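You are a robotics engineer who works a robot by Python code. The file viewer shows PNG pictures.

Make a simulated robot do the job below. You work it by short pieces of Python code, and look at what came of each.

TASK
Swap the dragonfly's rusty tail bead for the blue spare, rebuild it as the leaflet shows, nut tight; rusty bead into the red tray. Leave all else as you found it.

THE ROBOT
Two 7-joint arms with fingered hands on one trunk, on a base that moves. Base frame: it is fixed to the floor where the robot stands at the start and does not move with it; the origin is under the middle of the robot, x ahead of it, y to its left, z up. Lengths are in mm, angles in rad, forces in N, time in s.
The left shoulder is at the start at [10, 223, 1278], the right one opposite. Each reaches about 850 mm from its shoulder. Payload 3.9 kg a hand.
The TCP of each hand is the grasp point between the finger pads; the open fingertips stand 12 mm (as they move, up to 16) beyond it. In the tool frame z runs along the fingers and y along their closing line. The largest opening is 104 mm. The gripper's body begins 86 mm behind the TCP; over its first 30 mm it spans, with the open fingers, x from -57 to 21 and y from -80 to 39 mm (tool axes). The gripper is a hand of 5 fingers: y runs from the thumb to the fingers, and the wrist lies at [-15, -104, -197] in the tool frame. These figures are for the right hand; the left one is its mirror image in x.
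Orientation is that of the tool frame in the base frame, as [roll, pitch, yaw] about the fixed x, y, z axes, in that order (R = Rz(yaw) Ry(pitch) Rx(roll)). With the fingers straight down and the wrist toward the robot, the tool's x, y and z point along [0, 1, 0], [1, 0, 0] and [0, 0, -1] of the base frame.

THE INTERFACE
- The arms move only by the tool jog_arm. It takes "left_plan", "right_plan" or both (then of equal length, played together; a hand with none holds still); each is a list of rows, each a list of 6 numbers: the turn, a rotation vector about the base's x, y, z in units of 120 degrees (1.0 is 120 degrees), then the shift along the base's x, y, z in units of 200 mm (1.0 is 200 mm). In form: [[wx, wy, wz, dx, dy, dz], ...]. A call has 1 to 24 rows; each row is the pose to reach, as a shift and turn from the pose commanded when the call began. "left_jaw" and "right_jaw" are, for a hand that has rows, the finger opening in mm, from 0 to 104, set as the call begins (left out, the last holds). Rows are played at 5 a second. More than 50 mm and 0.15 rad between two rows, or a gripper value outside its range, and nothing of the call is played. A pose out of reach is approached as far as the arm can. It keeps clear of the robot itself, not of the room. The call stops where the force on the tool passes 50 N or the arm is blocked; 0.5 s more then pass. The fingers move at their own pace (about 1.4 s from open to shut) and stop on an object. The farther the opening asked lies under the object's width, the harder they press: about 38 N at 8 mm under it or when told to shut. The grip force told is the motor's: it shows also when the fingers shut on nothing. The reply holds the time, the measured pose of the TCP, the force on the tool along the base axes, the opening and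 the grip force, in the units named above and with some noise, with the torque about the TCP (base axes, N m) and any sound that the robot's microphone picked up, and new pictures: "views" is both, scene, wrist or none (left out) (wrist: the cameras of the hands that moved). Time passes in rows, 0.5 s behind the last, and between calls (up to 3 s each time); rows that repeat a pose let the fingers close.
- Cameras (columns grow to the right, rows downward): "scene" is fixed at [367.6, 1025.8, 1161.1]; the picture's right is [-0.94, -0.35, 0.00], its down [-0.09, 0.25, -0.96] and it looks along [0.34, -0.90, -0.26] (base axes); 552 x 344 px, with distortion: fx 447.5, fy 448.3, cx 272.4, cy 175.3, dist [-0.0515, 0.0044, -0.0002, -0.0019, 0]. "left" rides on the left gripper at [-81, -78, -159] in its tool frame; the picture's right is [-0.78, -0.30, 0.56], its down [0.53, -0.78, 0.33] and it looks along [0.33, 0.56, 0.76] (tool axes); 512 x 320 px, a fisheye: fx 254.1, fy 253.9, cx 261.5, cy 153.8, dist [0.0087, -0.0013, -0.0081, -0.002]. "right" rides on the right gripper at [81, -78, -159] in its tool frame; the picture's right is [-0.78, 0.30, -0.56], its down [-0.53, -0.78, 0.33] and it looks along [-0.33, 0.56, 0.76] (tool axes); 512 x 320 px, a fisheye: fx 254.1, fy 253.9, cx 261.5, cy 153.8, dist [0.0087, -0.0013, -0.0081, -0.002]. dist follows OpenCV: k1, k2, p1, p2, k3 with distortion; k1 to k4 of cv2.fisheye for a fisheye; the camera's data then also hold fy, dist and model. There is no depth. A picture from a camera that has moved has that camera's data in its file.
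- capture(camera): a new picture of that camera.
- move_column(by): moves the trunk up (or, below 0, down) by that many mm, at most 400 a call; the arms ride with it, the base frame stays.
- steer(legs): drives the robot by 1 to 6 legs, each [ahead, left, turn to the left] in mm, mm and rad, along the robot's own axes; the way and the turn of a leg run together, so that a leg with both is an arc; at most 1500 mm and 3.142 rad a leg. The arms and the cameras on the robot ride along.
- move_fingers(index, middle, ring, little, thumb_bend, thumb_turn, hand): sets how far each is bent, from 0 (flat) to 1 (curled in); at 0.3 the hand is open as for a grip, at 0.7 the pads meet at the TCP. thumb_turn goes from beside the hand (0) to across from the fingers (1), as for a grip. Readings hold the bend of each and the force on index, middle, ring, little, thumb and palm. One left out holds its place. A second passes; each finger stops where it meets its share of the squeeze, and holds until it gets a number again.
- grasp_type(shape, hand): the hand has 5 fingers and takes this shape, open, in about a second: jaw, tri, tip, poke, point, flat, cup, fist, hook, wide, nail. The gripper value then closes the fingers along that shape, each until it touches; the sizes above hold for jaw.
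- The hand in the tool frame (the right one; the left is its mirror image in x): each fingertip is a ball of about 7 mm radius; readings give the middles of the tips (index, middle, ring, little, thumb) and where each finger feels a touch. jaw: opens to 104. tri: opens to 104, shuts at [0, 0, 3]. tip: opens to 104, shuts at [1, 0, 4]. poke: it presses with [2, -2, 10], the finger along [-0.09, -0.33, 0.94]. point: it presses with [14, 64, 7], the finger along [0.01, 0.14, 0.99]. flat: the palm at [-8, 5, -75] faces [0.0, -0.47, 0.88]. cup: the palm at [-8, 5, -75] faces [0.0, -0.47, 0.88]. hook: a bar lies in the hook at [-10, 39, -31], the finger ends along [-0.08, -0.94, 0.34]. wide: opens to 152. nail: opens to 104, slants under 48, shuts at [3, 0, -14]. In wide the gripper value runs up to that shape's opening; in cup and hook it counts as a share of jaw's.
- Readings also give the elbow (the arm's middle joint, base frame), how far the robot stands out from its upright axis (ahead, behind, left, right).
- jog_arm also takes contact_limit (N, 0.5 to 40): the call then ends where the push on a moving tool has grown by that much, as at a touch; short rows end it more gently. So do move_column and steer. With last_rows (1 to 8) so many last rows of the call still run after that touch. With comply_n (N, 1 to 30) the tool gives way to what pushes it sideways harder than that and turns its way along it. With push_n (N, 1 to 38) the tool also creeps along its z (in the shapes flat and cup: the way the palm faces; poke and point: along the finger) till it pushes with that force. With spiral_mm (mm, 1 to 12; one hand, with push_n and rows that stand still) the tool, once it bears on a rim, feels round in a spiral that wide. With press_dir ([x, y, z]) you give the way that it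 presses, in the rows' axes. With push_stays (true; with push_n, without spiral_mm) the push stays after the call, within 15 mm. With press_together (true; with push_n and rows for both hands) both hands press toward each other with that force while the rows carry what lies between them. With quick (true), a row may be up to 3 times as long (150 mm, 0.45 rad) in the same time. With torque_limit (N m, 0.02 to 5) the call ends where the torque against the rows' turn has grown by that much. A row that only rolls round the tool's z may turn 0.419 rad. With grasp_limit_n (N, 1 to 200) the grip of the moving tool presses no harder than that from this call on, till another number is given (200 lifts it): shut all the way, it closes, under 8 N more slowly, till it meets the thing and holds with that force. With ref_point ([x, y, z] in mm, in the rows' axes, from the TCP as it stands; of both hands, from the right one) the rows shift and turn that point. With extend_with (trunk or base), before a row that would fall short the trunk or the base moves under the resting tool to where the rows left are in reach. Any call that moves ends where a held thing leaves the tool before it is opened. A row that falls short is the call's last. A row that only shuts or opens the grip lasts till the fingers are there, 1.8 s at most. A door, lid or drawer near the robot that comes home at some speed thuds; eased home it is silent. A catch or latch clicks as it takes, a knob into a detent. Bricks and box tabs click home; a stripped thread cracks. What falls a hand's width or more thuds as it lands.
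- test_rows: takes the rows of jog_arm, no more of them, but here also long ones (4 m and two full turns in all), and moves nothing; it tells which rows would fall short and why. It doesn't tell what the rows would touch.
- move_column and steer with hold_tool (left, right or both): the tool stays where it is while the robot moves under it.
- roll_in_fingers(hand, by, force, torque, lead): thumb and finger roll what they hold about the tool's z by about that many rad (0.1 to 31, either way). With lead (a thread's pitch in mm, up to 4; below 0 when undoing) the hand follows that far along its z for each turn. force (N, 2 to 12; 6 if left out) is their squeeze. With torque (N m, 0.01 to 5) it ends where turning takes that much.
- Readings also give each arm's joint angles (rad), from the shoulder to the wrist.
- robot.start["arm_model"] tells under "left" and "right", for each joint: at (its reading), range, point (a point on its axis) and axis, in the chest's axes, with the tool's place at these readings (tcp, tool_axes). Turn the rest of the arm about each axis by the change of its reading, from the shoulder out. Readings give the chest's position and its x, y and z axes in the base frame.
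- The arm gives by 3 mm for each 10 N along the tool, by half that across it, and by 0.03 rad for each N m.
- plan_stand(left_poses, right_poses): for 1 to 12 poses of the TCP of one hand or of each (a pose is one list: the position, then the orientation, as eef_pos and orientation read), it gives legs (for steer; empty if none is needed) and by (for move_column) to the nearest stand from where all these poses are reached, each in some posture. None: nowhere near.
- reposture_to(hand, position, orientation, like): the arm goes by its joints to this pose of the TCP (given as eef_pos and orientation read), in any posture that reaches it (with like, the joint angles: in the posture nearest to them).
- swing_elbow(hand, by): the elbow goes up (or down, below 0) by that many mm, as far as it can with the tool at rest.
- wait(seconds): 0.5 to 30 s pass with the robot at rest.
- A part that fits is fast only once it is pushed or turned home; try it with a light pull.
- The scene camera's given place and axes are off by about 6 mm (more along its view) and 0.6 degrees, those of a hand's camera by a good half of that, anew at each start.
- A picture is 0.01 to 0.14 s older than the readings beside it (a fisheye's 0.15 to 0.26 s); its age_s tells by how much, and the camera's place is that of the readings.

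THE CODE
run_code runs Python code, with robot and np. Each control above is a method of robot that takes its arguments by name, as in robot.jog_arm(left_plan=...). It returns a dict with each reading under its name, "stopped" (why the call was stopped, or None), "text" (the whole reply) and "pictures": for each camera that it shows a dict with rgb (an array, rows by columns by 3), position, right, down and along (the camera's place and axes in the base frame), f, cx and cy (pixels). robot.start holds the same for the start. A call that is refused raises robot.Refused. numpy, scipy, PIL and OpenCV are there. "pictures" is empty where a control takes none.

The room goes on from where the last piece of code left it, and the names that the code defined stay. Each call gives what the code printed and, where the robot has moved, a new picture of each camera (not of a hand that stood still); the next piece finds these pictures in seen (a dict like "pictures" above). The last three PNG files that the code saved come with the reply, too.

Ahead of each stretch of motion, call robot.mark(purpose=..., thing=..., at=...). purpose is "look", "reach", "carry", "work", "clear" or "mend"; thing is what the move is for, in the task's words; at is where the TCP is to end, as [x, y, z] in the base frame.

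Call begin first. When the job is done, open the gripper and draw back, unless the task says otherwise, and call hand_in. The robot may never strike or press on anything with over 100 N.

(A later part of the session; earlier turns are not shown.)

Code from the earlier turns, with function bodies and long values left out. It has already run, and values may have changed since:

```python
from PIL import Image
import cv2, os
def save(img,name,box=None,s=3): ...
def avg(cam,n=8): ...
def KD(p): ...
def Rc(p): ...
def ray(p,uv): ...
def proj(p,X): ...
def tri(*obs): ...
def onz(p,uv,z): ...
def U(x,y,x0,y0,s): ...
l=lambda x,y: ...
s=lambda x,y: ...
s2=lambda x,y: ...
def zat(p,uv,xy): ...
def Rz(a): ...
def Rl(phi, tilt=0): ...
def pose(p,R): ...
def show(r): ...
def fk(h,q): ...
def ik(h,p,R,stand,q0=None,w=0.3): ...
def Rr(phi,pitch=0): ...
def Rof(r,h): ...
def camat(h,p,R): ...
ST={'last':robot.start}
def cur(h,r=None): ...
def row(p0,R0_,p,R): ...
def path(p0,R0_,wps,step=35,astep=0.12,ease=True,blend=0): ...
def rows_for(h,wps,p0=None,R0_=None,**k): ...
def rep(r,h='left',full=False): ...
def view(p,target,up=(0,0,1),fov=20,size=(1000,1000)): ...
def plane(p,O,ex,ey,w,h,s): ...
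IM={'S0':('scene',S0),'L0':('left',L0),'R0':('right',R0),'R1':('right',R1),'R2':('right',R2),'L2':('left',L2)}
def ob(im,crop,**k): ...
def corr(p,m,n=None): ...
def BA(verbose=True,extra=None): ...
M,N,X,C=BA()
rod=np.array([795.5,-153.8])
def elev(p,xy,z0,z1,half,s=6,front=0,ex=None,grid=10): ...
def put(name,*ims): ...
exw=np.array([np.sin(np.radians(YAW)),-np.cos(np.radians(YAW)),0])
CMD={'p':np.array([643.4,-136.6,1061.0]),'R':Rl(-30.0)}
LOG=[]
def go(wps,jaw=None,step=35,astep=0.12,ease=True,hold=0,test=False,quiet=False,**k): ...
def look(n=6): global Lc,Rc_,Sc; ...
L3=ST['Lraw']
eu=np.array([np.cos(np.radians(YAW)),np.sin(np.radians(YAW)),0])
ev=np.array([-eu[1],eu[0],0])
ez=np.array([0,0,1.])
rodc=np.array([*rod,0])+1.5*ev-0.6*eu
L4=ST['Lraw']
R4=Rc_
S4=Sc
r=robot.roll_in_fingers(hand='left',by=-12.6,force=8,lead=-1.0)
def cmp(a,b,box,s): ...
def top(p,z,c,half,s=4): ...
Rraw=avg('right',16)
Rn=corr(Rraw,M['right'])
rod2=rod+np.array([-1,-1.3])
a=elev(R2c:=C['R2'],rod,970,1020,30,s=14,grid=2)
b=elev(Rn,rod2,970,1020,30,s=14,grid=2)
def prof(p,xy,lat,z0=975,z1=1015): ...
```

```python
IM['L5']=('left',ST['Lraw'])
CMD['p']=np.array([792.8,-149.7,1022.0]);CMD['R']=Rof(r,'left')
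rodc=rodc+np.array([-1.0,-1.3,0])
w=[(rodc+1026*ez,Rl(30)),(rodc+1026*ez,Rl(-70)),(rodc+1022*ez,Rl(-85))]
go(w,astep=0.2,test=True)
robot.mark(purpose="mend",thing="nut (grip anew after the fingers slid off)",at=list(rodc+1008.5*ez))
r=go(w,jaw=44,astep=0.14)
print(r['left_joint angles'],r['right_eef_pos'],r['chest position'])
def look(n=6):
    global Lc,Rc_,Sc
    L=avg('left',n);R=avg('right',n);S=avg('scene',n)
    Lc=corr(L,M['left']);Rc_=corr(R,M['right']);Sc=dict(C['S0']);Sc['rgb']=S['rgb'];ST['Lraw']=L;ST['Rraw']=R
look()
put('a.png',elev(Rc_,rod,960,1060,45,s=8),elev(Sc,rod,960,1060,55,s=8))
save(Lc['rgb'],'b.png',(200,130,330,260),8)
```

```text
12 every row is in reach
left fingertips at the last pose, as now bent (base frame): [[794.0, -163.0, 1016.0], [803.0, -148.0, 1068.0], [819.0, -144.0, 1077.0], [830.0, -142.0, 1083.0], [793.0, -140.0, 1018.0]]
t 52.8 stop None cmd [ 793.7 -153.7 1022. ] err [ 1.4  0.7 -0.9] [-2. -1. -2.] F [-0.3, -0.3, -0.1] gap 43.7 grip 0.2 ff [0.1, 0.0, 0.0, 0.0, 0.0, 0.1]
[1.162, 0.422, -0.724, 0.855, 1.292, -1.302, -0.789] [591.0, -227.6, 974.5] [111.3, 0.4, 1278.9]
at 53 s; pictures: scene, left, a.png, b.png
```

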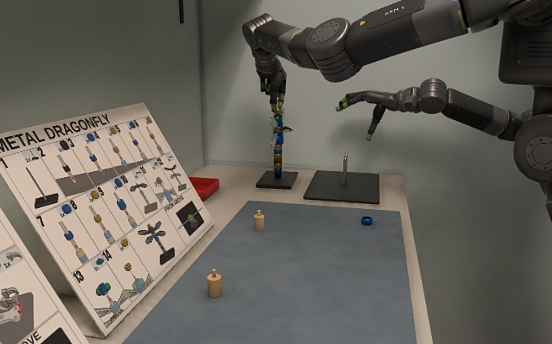

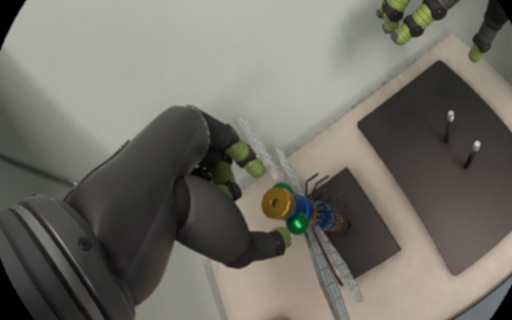

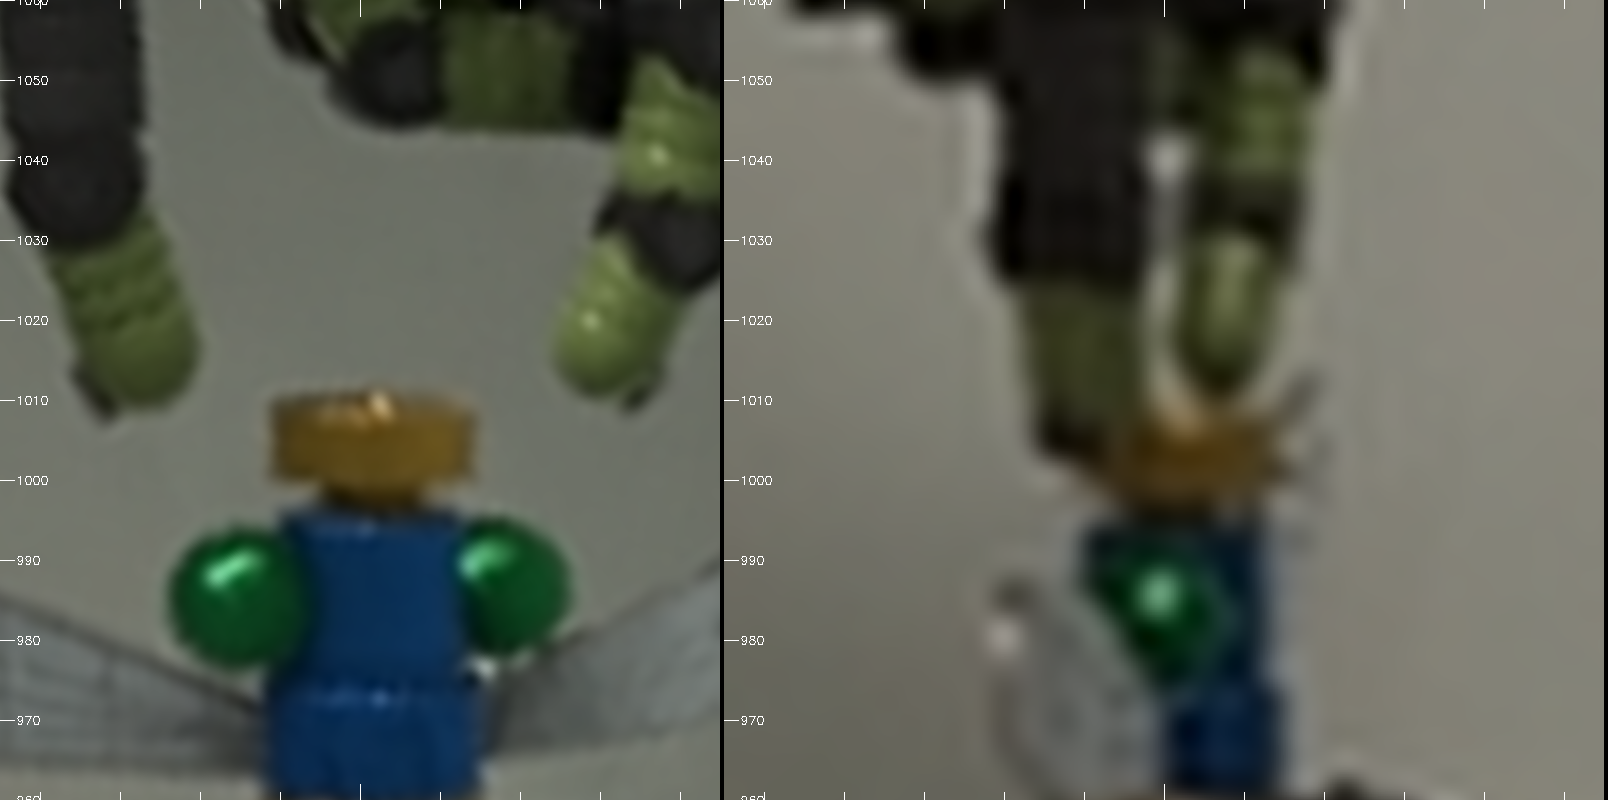

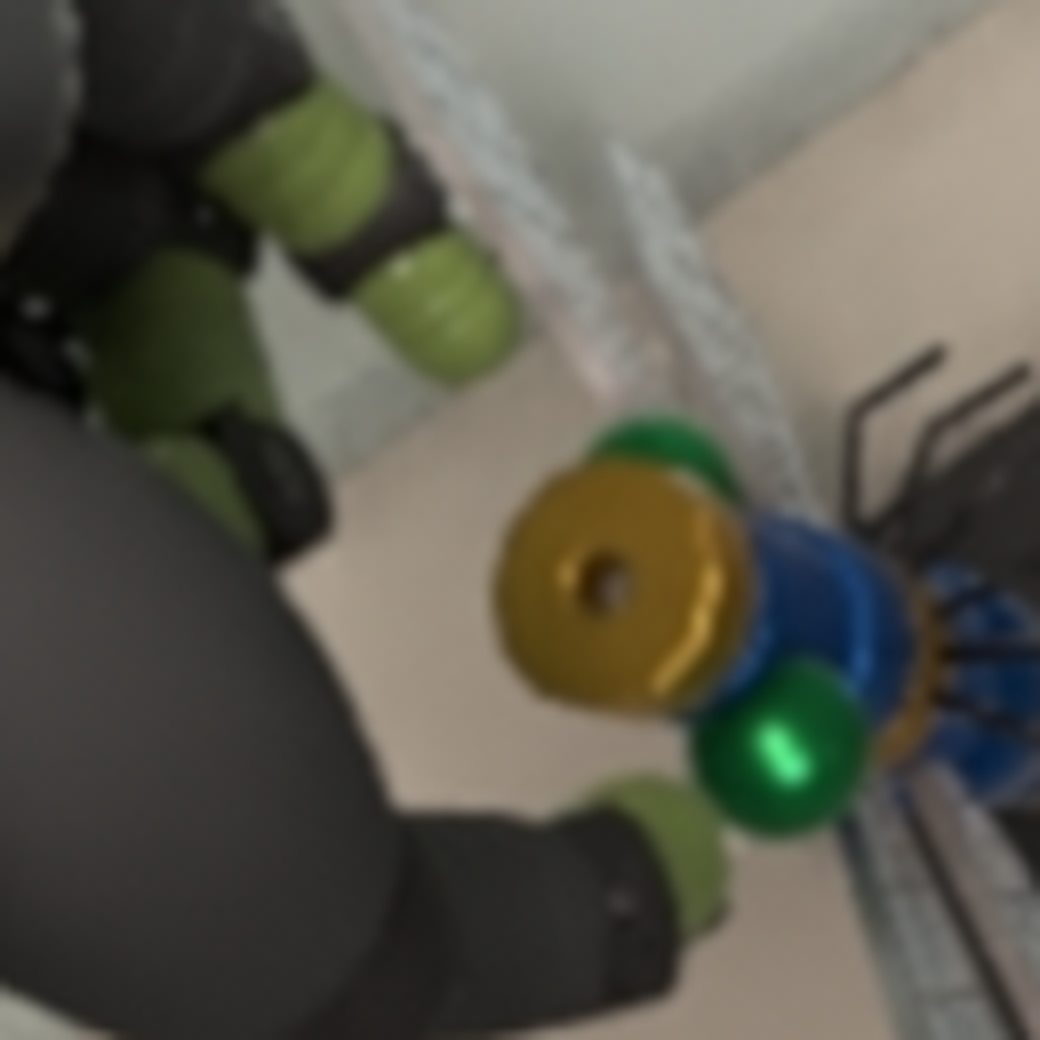

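```python
IM['L6']=('left',ST['Lraw'])
p_,R_=cur('left');Lr=ST['Lraw']
print('mount now',R_.T@(Lr['position']-p_),((R_.T@Rc(Lr))*100).T.round(1).tolist())
Rm=R_.T@Rc(Lr);tm=R_.T@(Lr['position']-p_)
LT=dict(Lr);LT['position']=np.array([-81.,-78,-159]);LT['right'],LT['down'],LT['along']=Rm.T
LT=corr(LT,M['left']);print(LT['position'])
for n,uv,z in (('L3',U(634,652,170,100,6),18.5),('L4',U(506,571,200,130,8),-1.5),('L6',U(603,584,200,130,8),11.5)):
    print(n,onz(LT,uv,z))
print('tips',proj(LT,[[0.1,29.3,3.5],[-0.8,-30.3,3.7]]),U(458,318,200,130,8),U(650,850,200,130,8))
for k in ('L0','L2','L3','L4','L5','L6'): print(k,IM[k][1]['position'])
for l_ in LOG: print(l_[:4])
```

```text
mount now [ -81.2  -79.4 -157.5] [[-77.6, -29.8, 55.6], [53.6, -77.6, 33.2], [33.3, 55.6, 76.2]]
[ -80.6  -75.6 -154.8]
L3 [ 1.2 -1.7 18.5]
L4 [-0.8 -0.2 -1.5]
L6 [-3.5 -0.4 11.5]
tips [[254.4 171. ]
 [279.6 238.5]] (256.75, 169.25) (280.75, 235.75)
L0 [ 423.6   66.1 1219.2]
L2 [ 537.5 -168.2 1219.6]
L3 [ 729.8 -247.3 1186.6]
L4 [ 729.8 -243.7 1166.7]
L5 [ 783.4 -260.7 1178.6]
L6 [ 707.3  -80.4 1178.3]
(9.4, array([ 795.5, -153.8, 1028. ]), array([-0.8,  1.4,  0.4]), array([1.9, 0.9, 1.4]))
(10.7, array([ 794.7, -152.4, 1008. ]), array([-0.5, -0.7,  0.9]), array([1.9, 0.9, 1.4]))
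(52.8, array([ 793.7, -153.7, 1022. ]), array([ 1.4,  0.7, -0.9]), array([-2.5, -1.2, -2.3]))
at 53 s; pictures: none, as the robot has not moved
```

```python
pA=np.array([791.0,-153.6,0])
robot.mark(purpose="reach",thing="nut",at=list(pA+1009.5*ez))
r=go([(pA+1009.5*ez,Rl(-85),8)],jaw=36)
robot.mark(purpose="work",thing="nut (unscrew)",at=list(pA+1009.5*ez))
r=go([(CMD['p'],CMD['R'])],jaw=0,grasp_limit_n=25,hold=2)
print(r['left_fingertips'],r.get('left_touch'),r['left_moment'])
look()
put('a.png',elev(Rc_,rod,960,1060,45,s=8),elev(Sc,rod,960,1060,55,s=8))
save(Lc['rgb'],'b.png',(200,130,330,260),8)
Sa,La,Ra=Sc,Lc,Rc_
```

```text
t 53.8 stop None cmd [ 791.  -153.6 1009.5] err [ 2.1  1.4 -2. ] [-2. -1. -3.] F [1.2, 0.8, -0.1] gap 32.2 grip 0.0 ff [0.0, 0.1, 0.0, 0.0, 0.0, 0.1]
t 55.8 stop None cmd [ 791.  -153.6 1009.5] err [ 2.3  1.5 -2.2] [-3. -0. -2.] F [0.0, -0.5, -0.1] gap 17.4 grip 24.9 ff [22.2, 0.1, 0.1, 0.1, 22.5, 0.0]
[[-1.6, 14.2, 4.0], [8.8, -2.7, -57.2], [24.5, -6.1, -63.6], [36.4, -6.4, -70.1], [1.3, -18.3, 3.1]] [[-1.5, 11.8, 3.4], None, None, None, [0.0, -13.1, 3.1]] [-0.01, -0.01, -0.02]
at 56 s; pictures: scene, left, a.png, b.png
```

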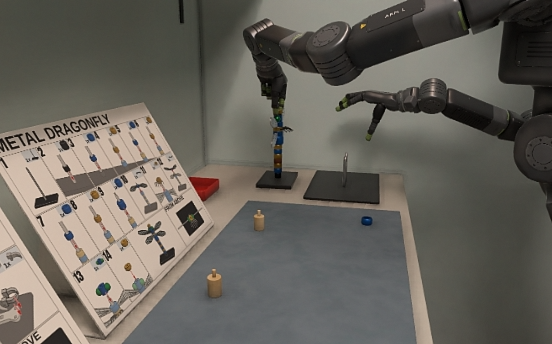

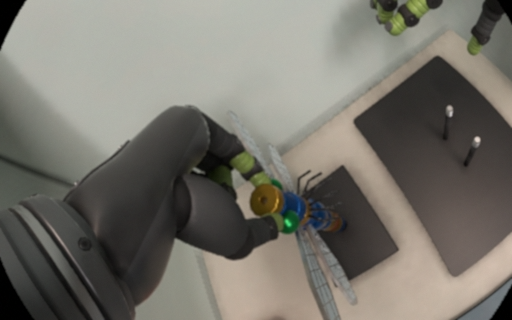

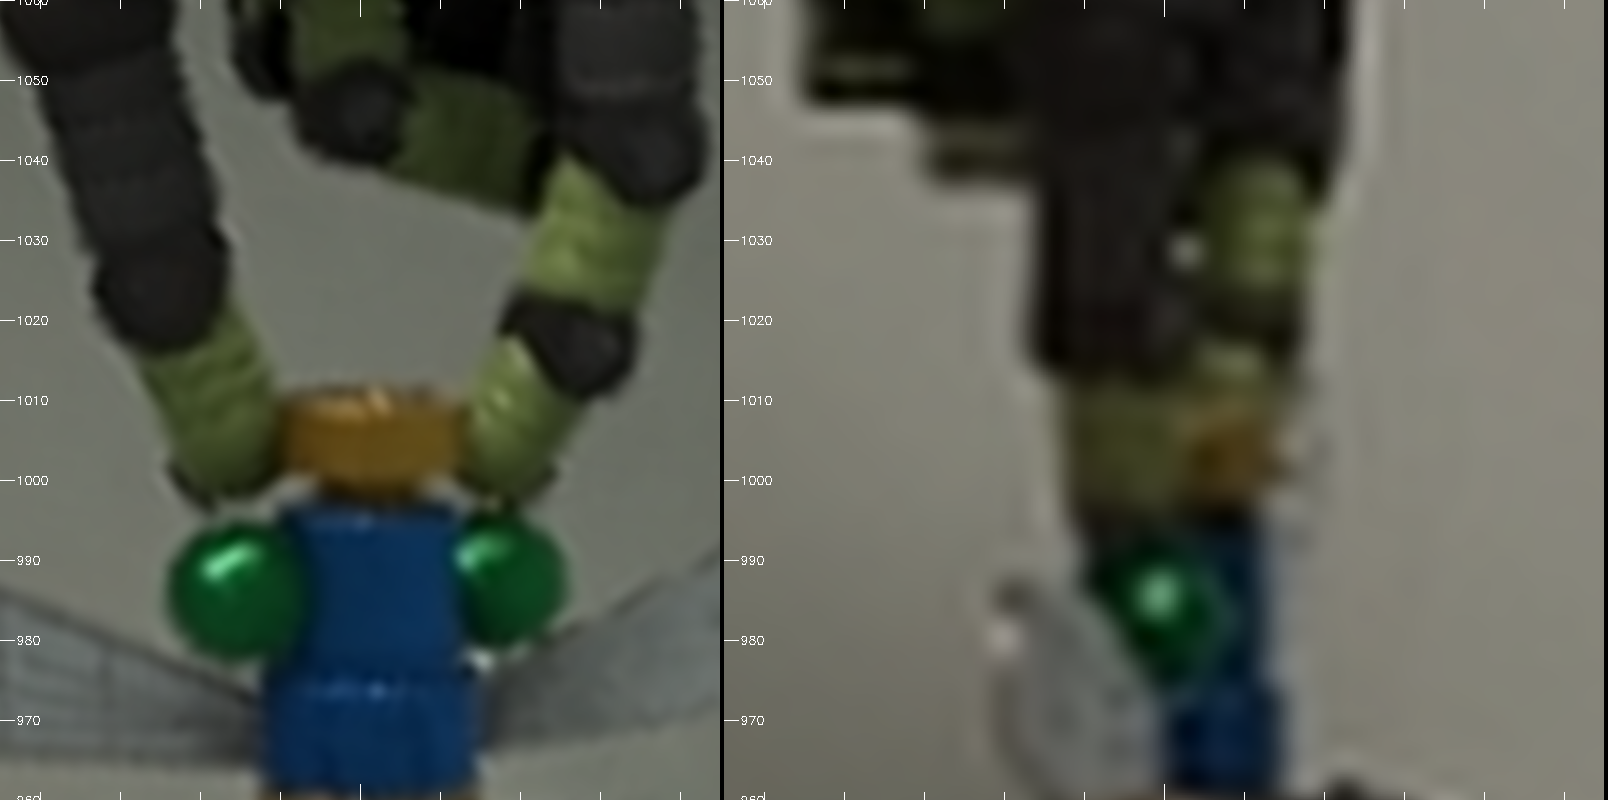

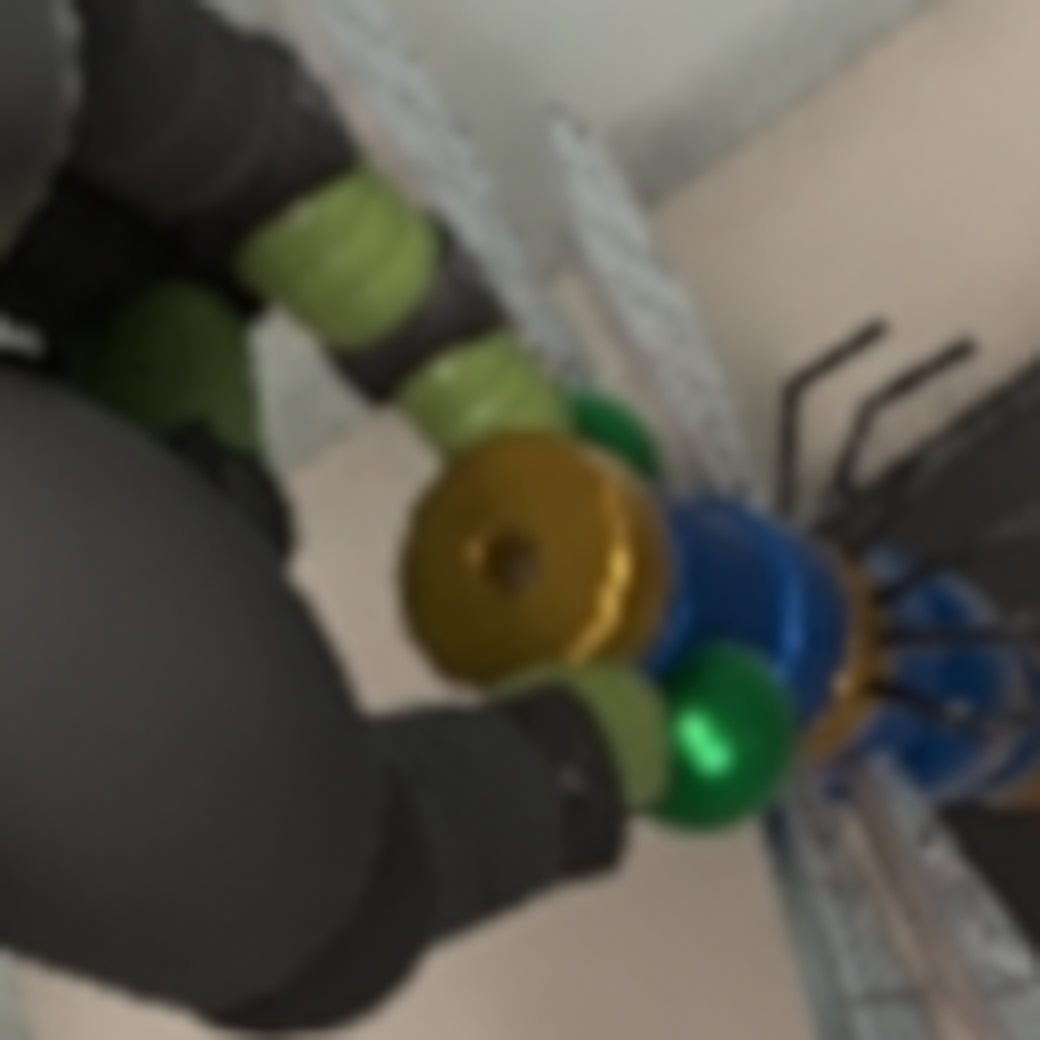

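```python
r=go([(pA+1009.7*ez,Rl(-60))],astep=0.06,torque_limit=0.7,hold=2)
print(r['left_fingertips'],r.get('left_touch'),r['left_moment'],np.degrees(r['left_orientation']))
look()
put('a.png',*cmp(Sa['rgb'],Sc['rgb'],(250,100,305,195),10))
save(Lc['rgb'],'b.png',(200,130,330,260),8)
put('c.png',top(La,811,rod,100),top(Lc,811,rod,100))
```

```text
t 58.2 stop stopped in row 10 (left hand): the held thing left the tool; the commanded pose is now the measured one cmd [ 796.8 -152.6 1012.6] err [0. 0. 0.] [0. 0. 0.] F [4.0, -2.2, -1.1] gap 2.8 grip 25.2 ff [0.0, 0.1, 0.0, 0.0, 0.1, 0.1]
    ['stopped in row 10 (left hand): the held thing left the tool; the commanded pose is now the measured one']
[[-2.4, 1.0, 1.4], [8.6, -4.1, -50.6], [25.5, -6.4, -58.1], [36.0, -7.8, -64.4], [5.0, 4.6, -1.6]] None [0.0, 0.0, 0.02] [179.4  -0.2  29.3]
at 59 s; pictures: scene, left, a.png, b.png, c.png
```

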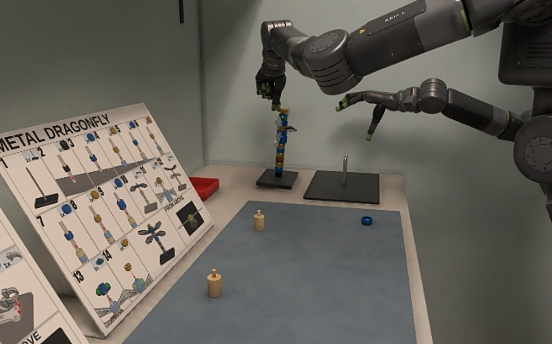

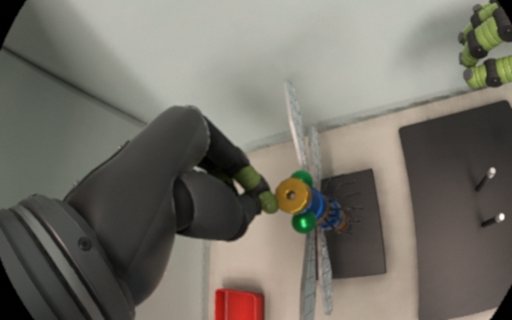

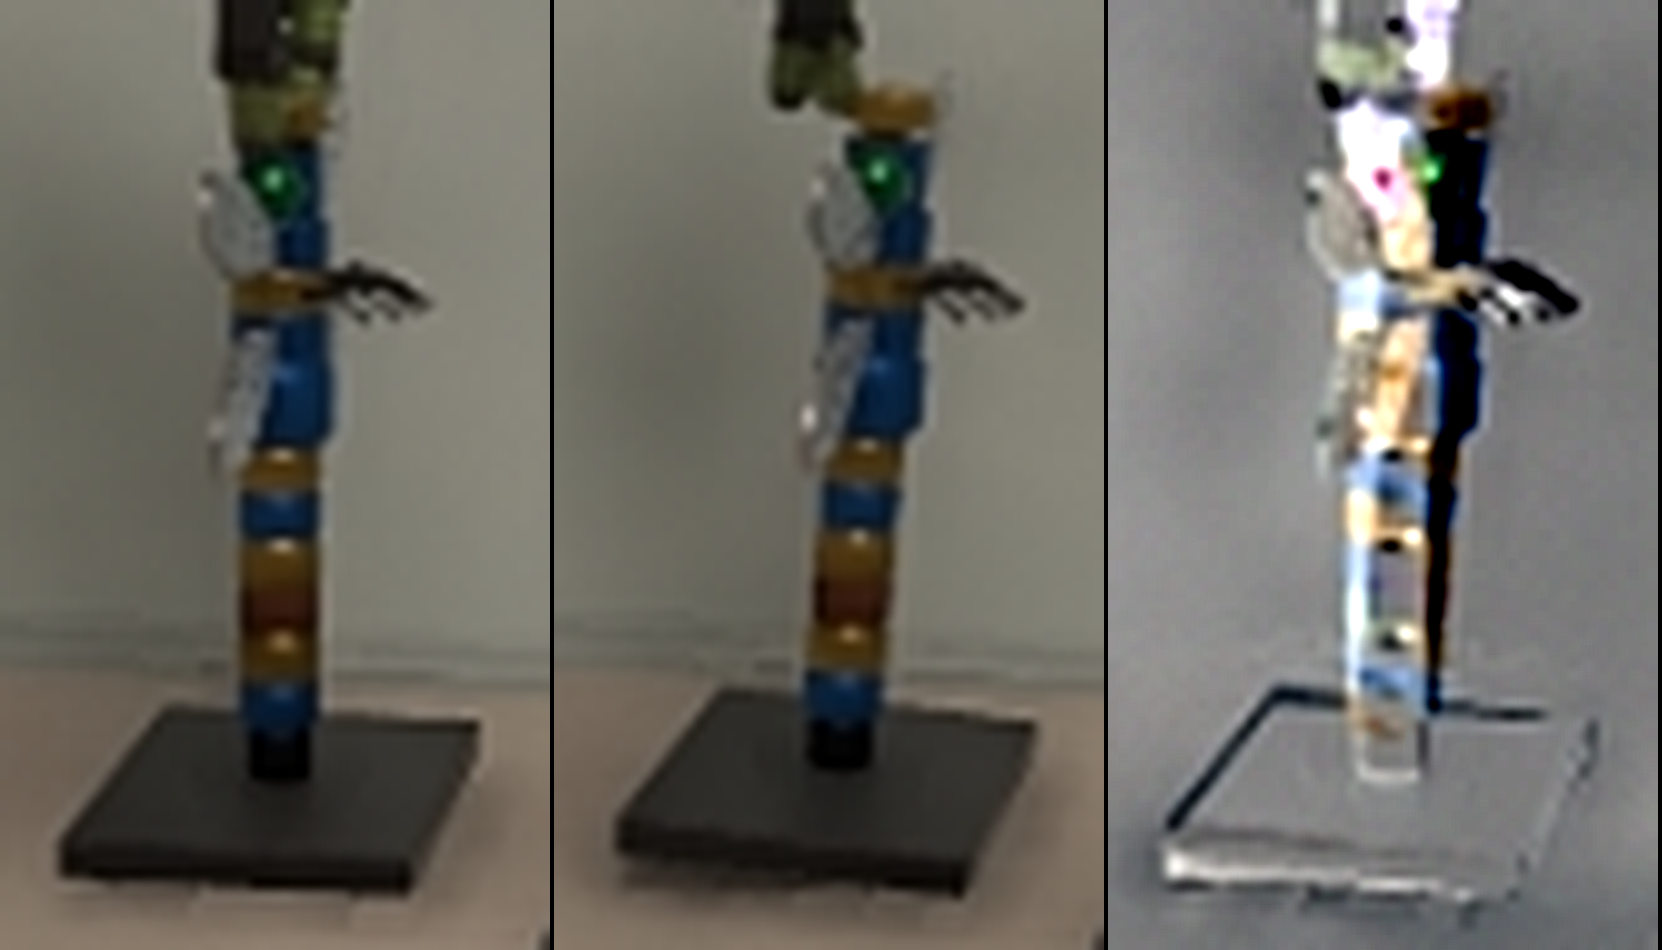

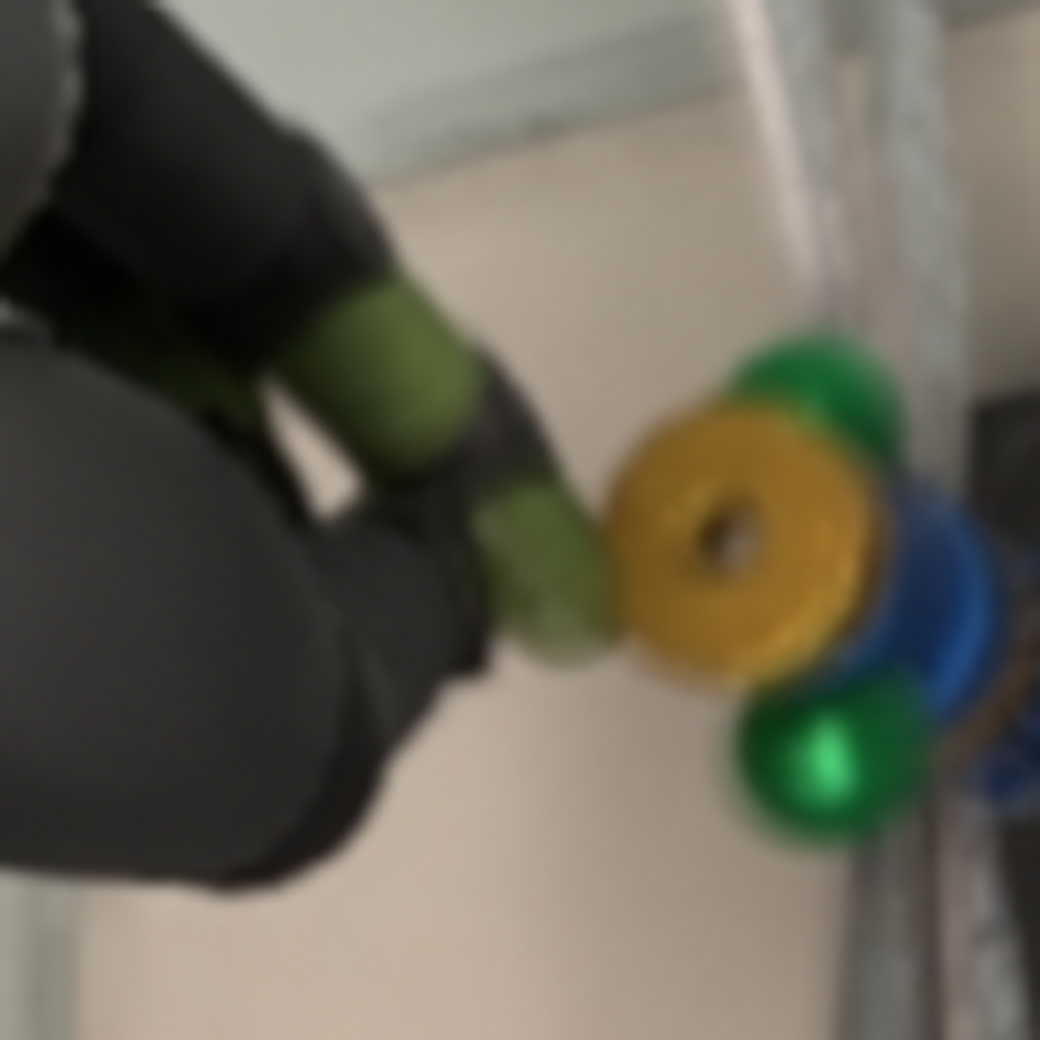

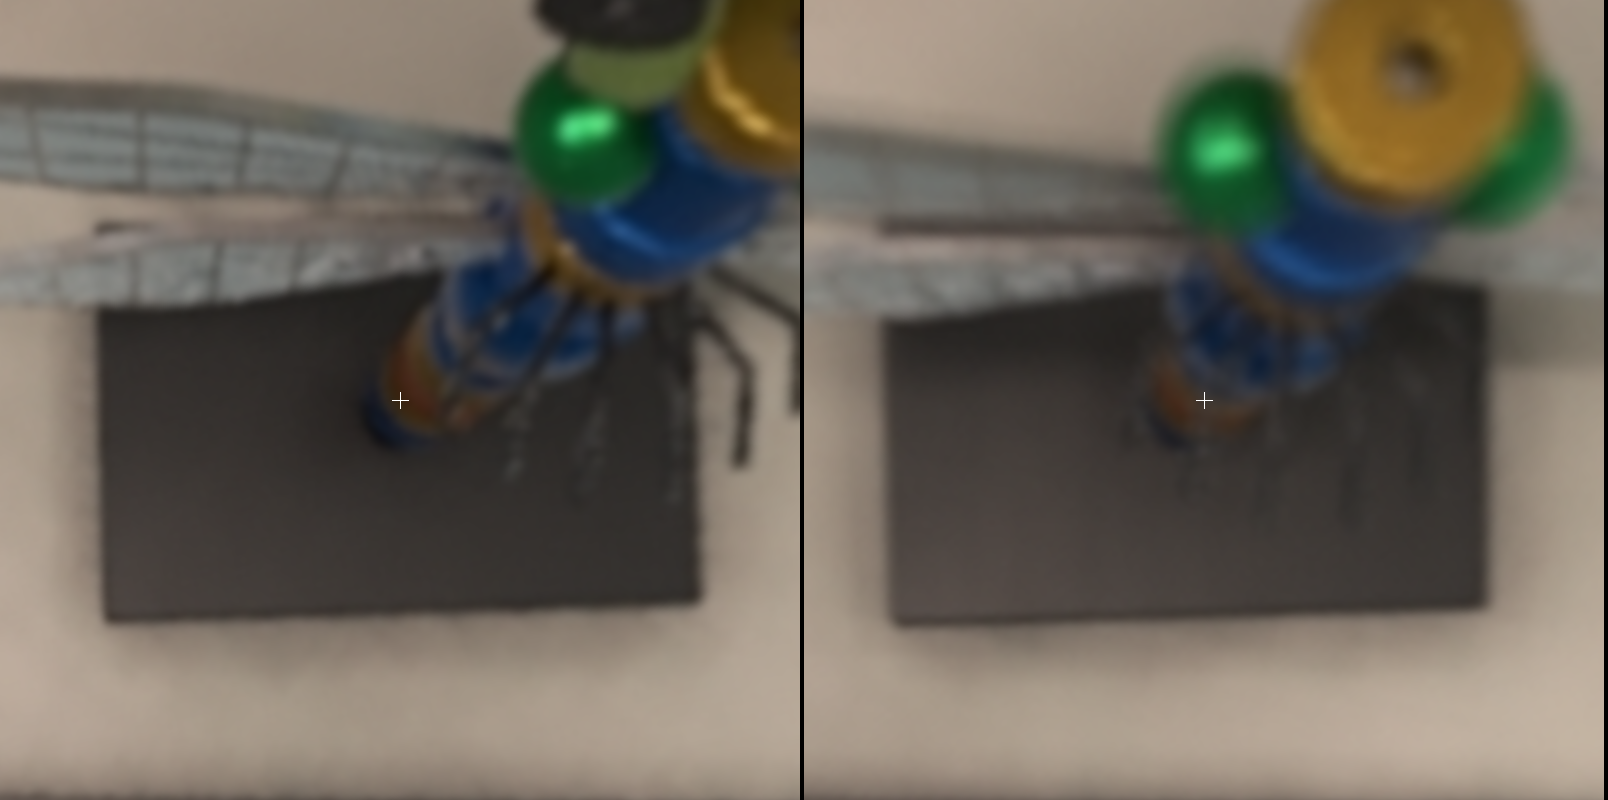

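```python
tgt=CMD['p']+21*eu+1.0*ev
robot.mark(purpose="mend",thing="dragonfly's stand (let it settle upright)",at=list(tgt))
r=go([(tgt,CMD['R'],1.6)],hold=2)
print(r['left_fingertips'],r.get('left_touch'),r['left_moment'])
look()
put('a.png',*cmp(Sa['rgb'],Sc['rgb'],(250,100,305,195),10))
put('b.png',elev(Rc_,rod,960,1060,45,s=8),elev(Sc,rod,960,1060,55,s=8))
put('c.png',top(La,811,rod,100),top(Lc,811,rod,100))
```

```text
t 63.1 stop None cmd [ 817.4 -148.4 1012.6] err [-3.   0.2  0.9] [ 1.  3. -7.] F [0.4, 0.1, -0.1] gap 0.0 grip 24.6 ff [0.1, 0.0, 0.0, 0.0, 0.0, 0.1]
[[-4.0, -9.5, -2.3], [7.5, -0.9, -56.3], [25.9, -3.8, -66.5], [36.5, -4.7, -70.9], [5.6, 6.3, -3.2]] None [0.01, -0.01, -0.03]
at 63 s; pictures: scene, left, a.png, b.png, c.png
```

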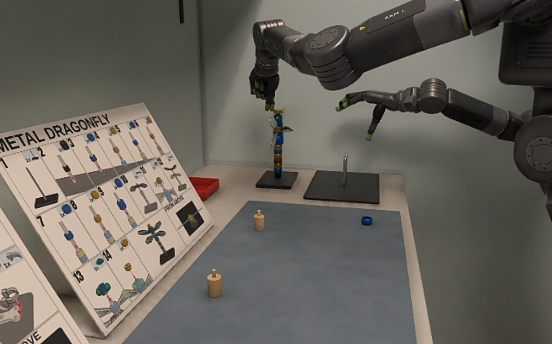

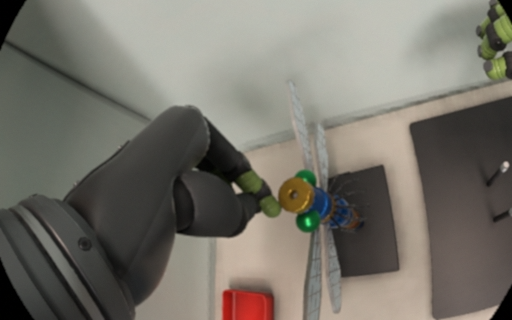

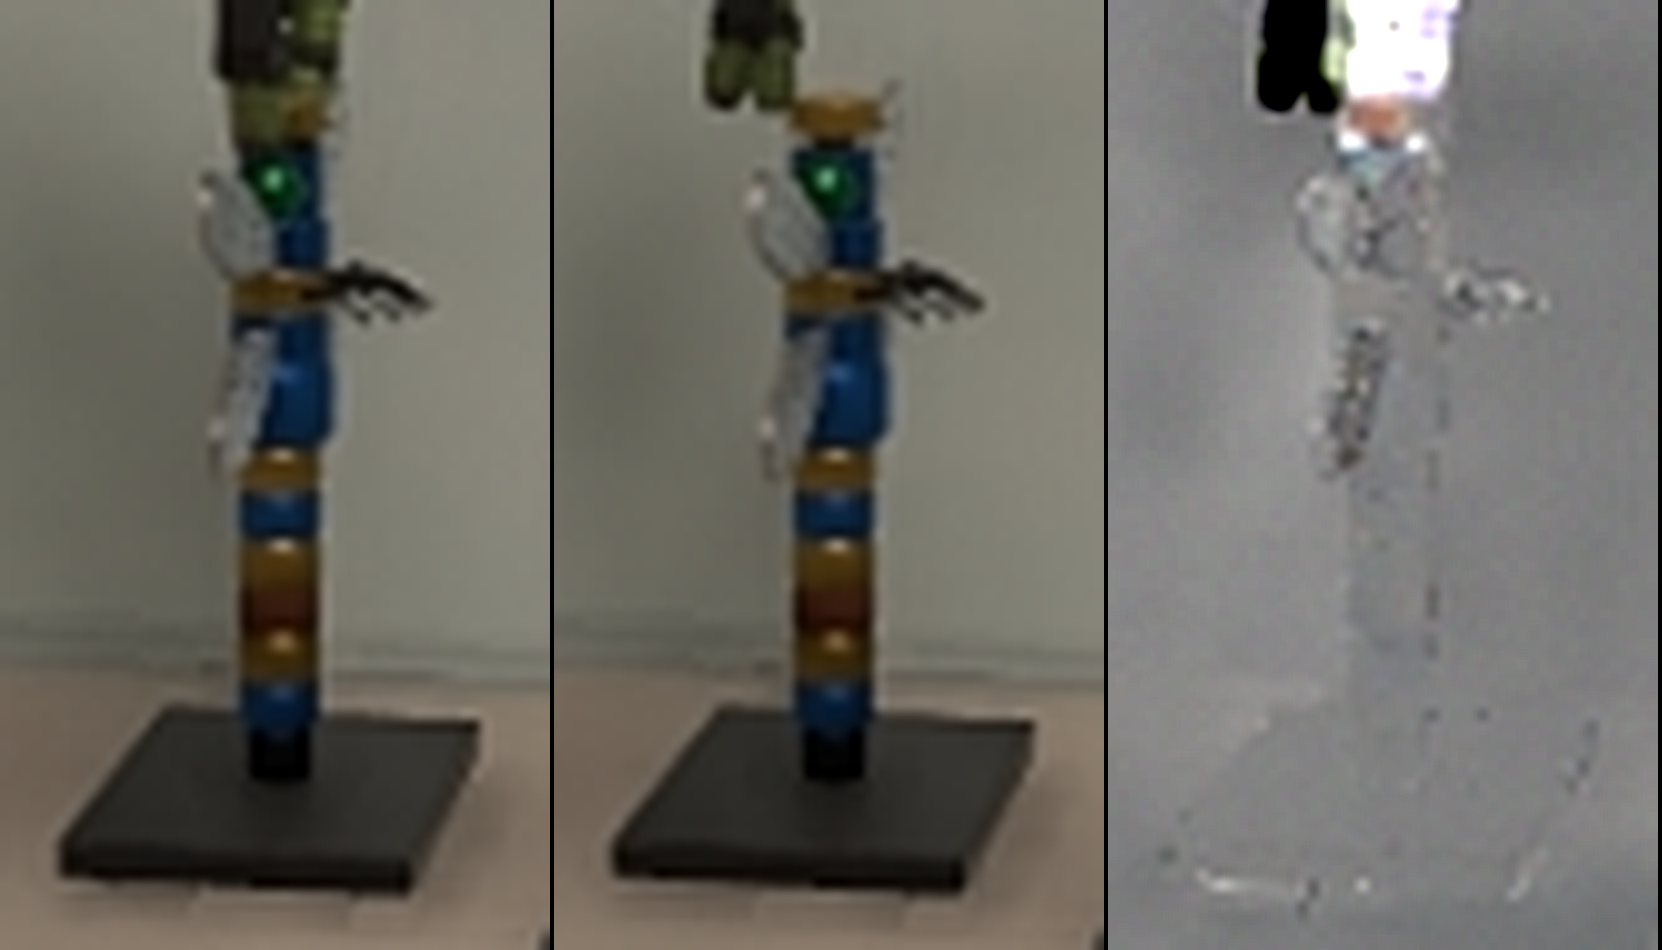

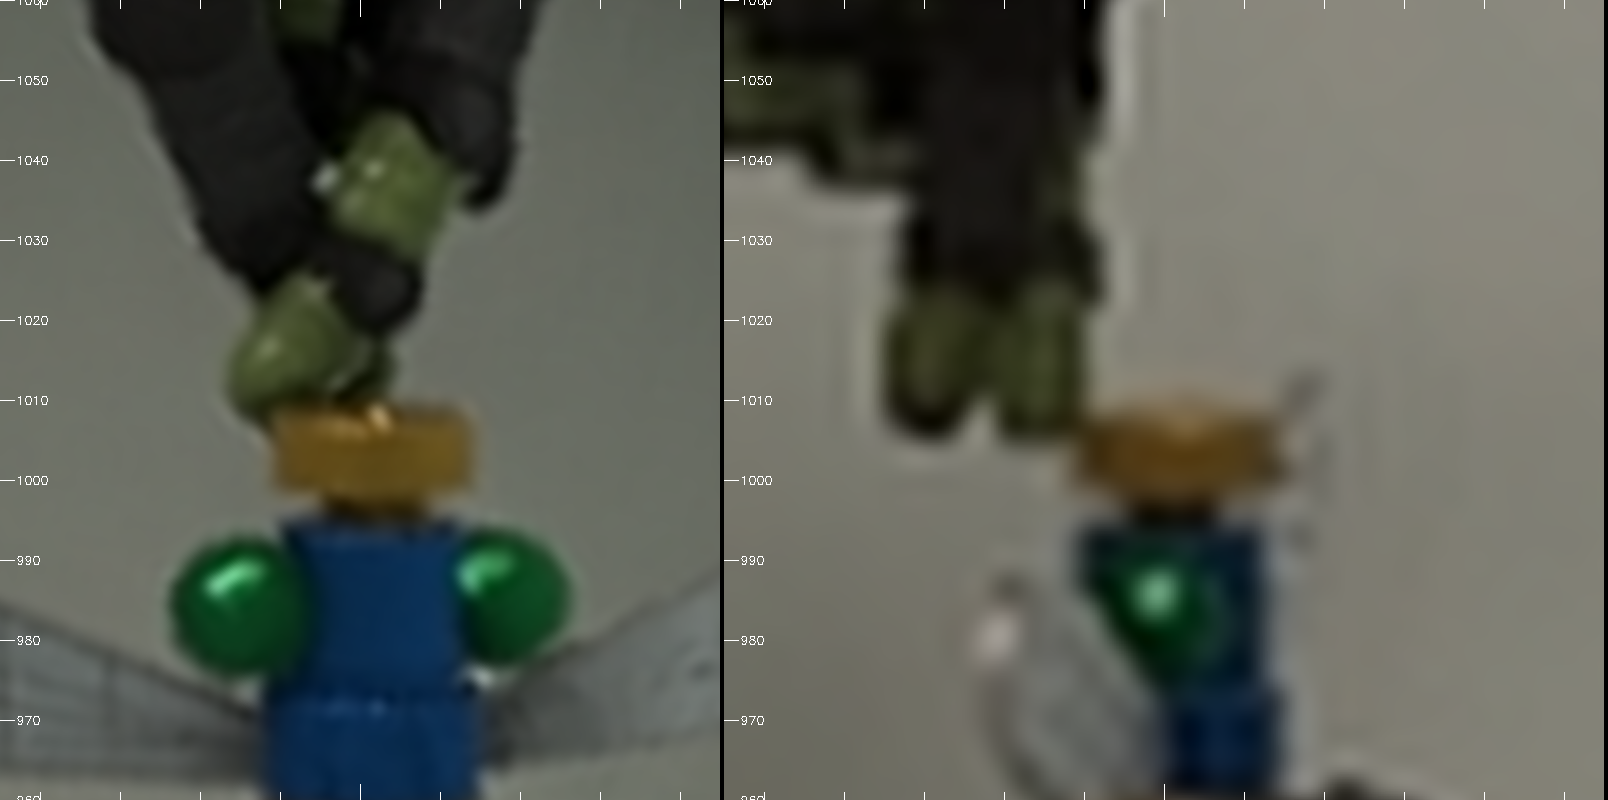

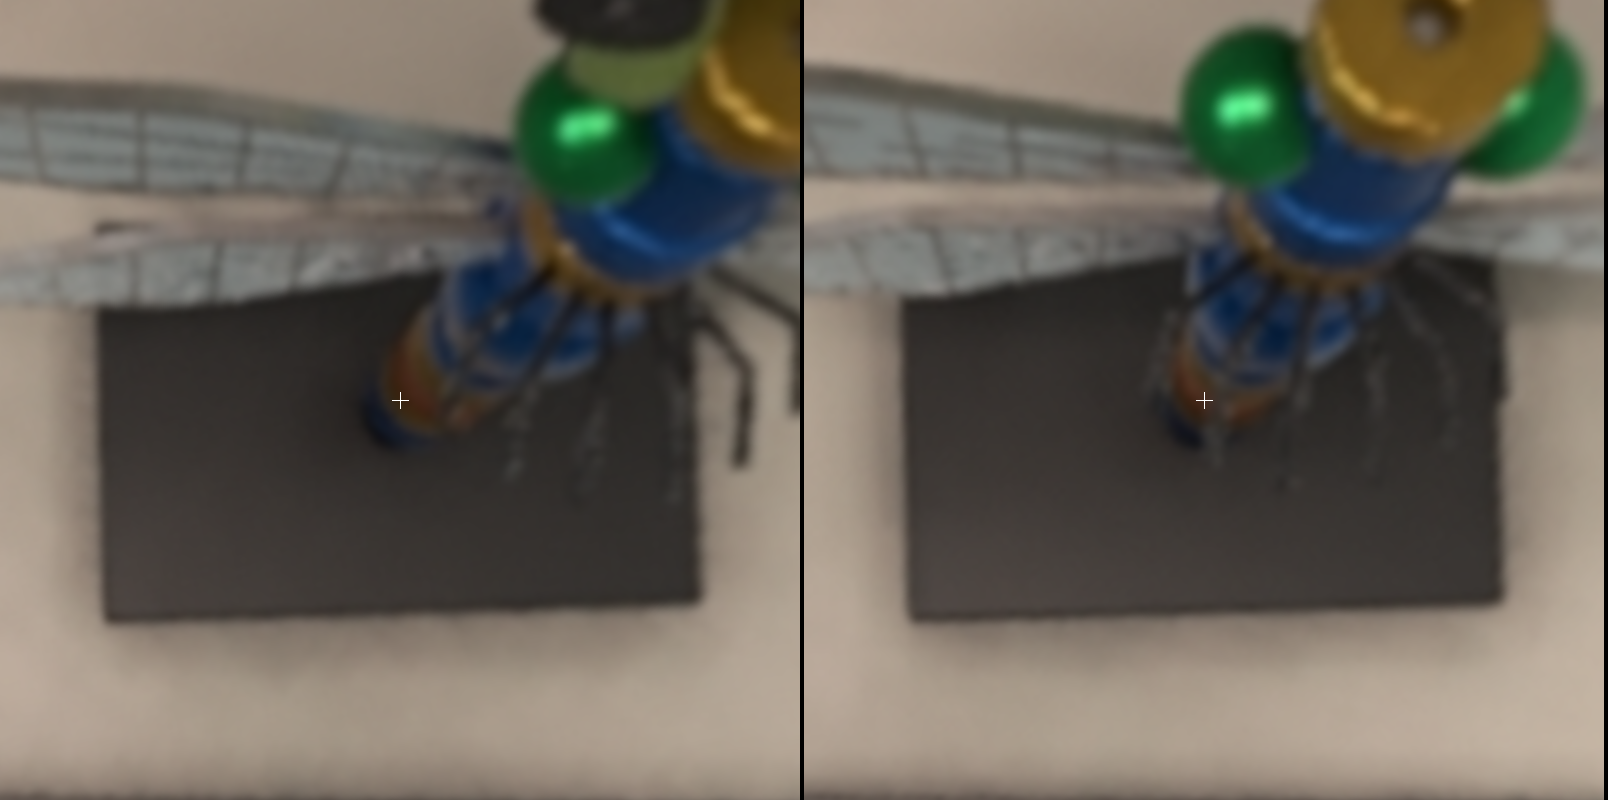

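```python
pA=np.array([792.3,-153.5,0])
robot.mark(purpose="mend",thing="nut (grip anew with three fingers)",at=list(pA+1008*ez))
r=go([(CMD['p']+14*ez,CMD['R'],12),(pA+1032*ez,Rl(-80),15)],jaw=20)
r=robot.grasp_type(shape='tri',hand='left');rep(r);print(r['left_fingertips'])
r=go([(pA+1022*ez,Rl(-80),3)],jaw=40,ease=False,hold=1)
print(r['left_fingertips'])
look()
put('a.png',elev(Rc_,rod,960,1060,45,s=8),elev(Sc,rod,960,1060,55,s=8))
save(Lc['rgb'],'b.png',(200,130,330,260),8)
```

```text
t 64.6 stop None cmd [ 792.3 -153.5 1032. ] err [-2.1 -1.2  0.7] [-1.  1.  0.] F [-0.8, 0.0, 0.7] gap 22.2 grip 0.1 ff [0.1, 0.1, 0.0, 0.0, 0.0, 0.0]
t 65.5 stop None | left [790.0, -153.6, 1031.9] [-180.     0.1   10.1] F [-0.1, 0.1, -0.5] M [0.02, 0.02, 0.0] gap 96.4 grip 0.0 ff [0.0, 0.0, 0.1, 0.0, 0.0, 0.1]
[[-7.5, 55.3, 3.6], [8.7, 53.0, 4.8], [25.5, -7.0, -55.0], [36.8, -8.3, -62.0], [0.7, -59.5, 1.7]]
t 67.1 stop None cmd [ 792.3 -153.5 1022. ] err [-3.1 -1.2  0.4] [-1.  1.  2.] F [0.9, -0.2, 0.0] gap 34.4 grip 0.0 ff [0.0, 0.0, 0.0, 0.0, 0.1, 0.0]
[[-7.8, 22.4, 2.6], [9.6, 21.9, 3.0], [25.4, -6.5, -56.3], [36.1, -7.6, -62.9], [-0.9, -17.8, 0.3]]
at 67 s; pictures: scene, left, a.png, b.png
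```

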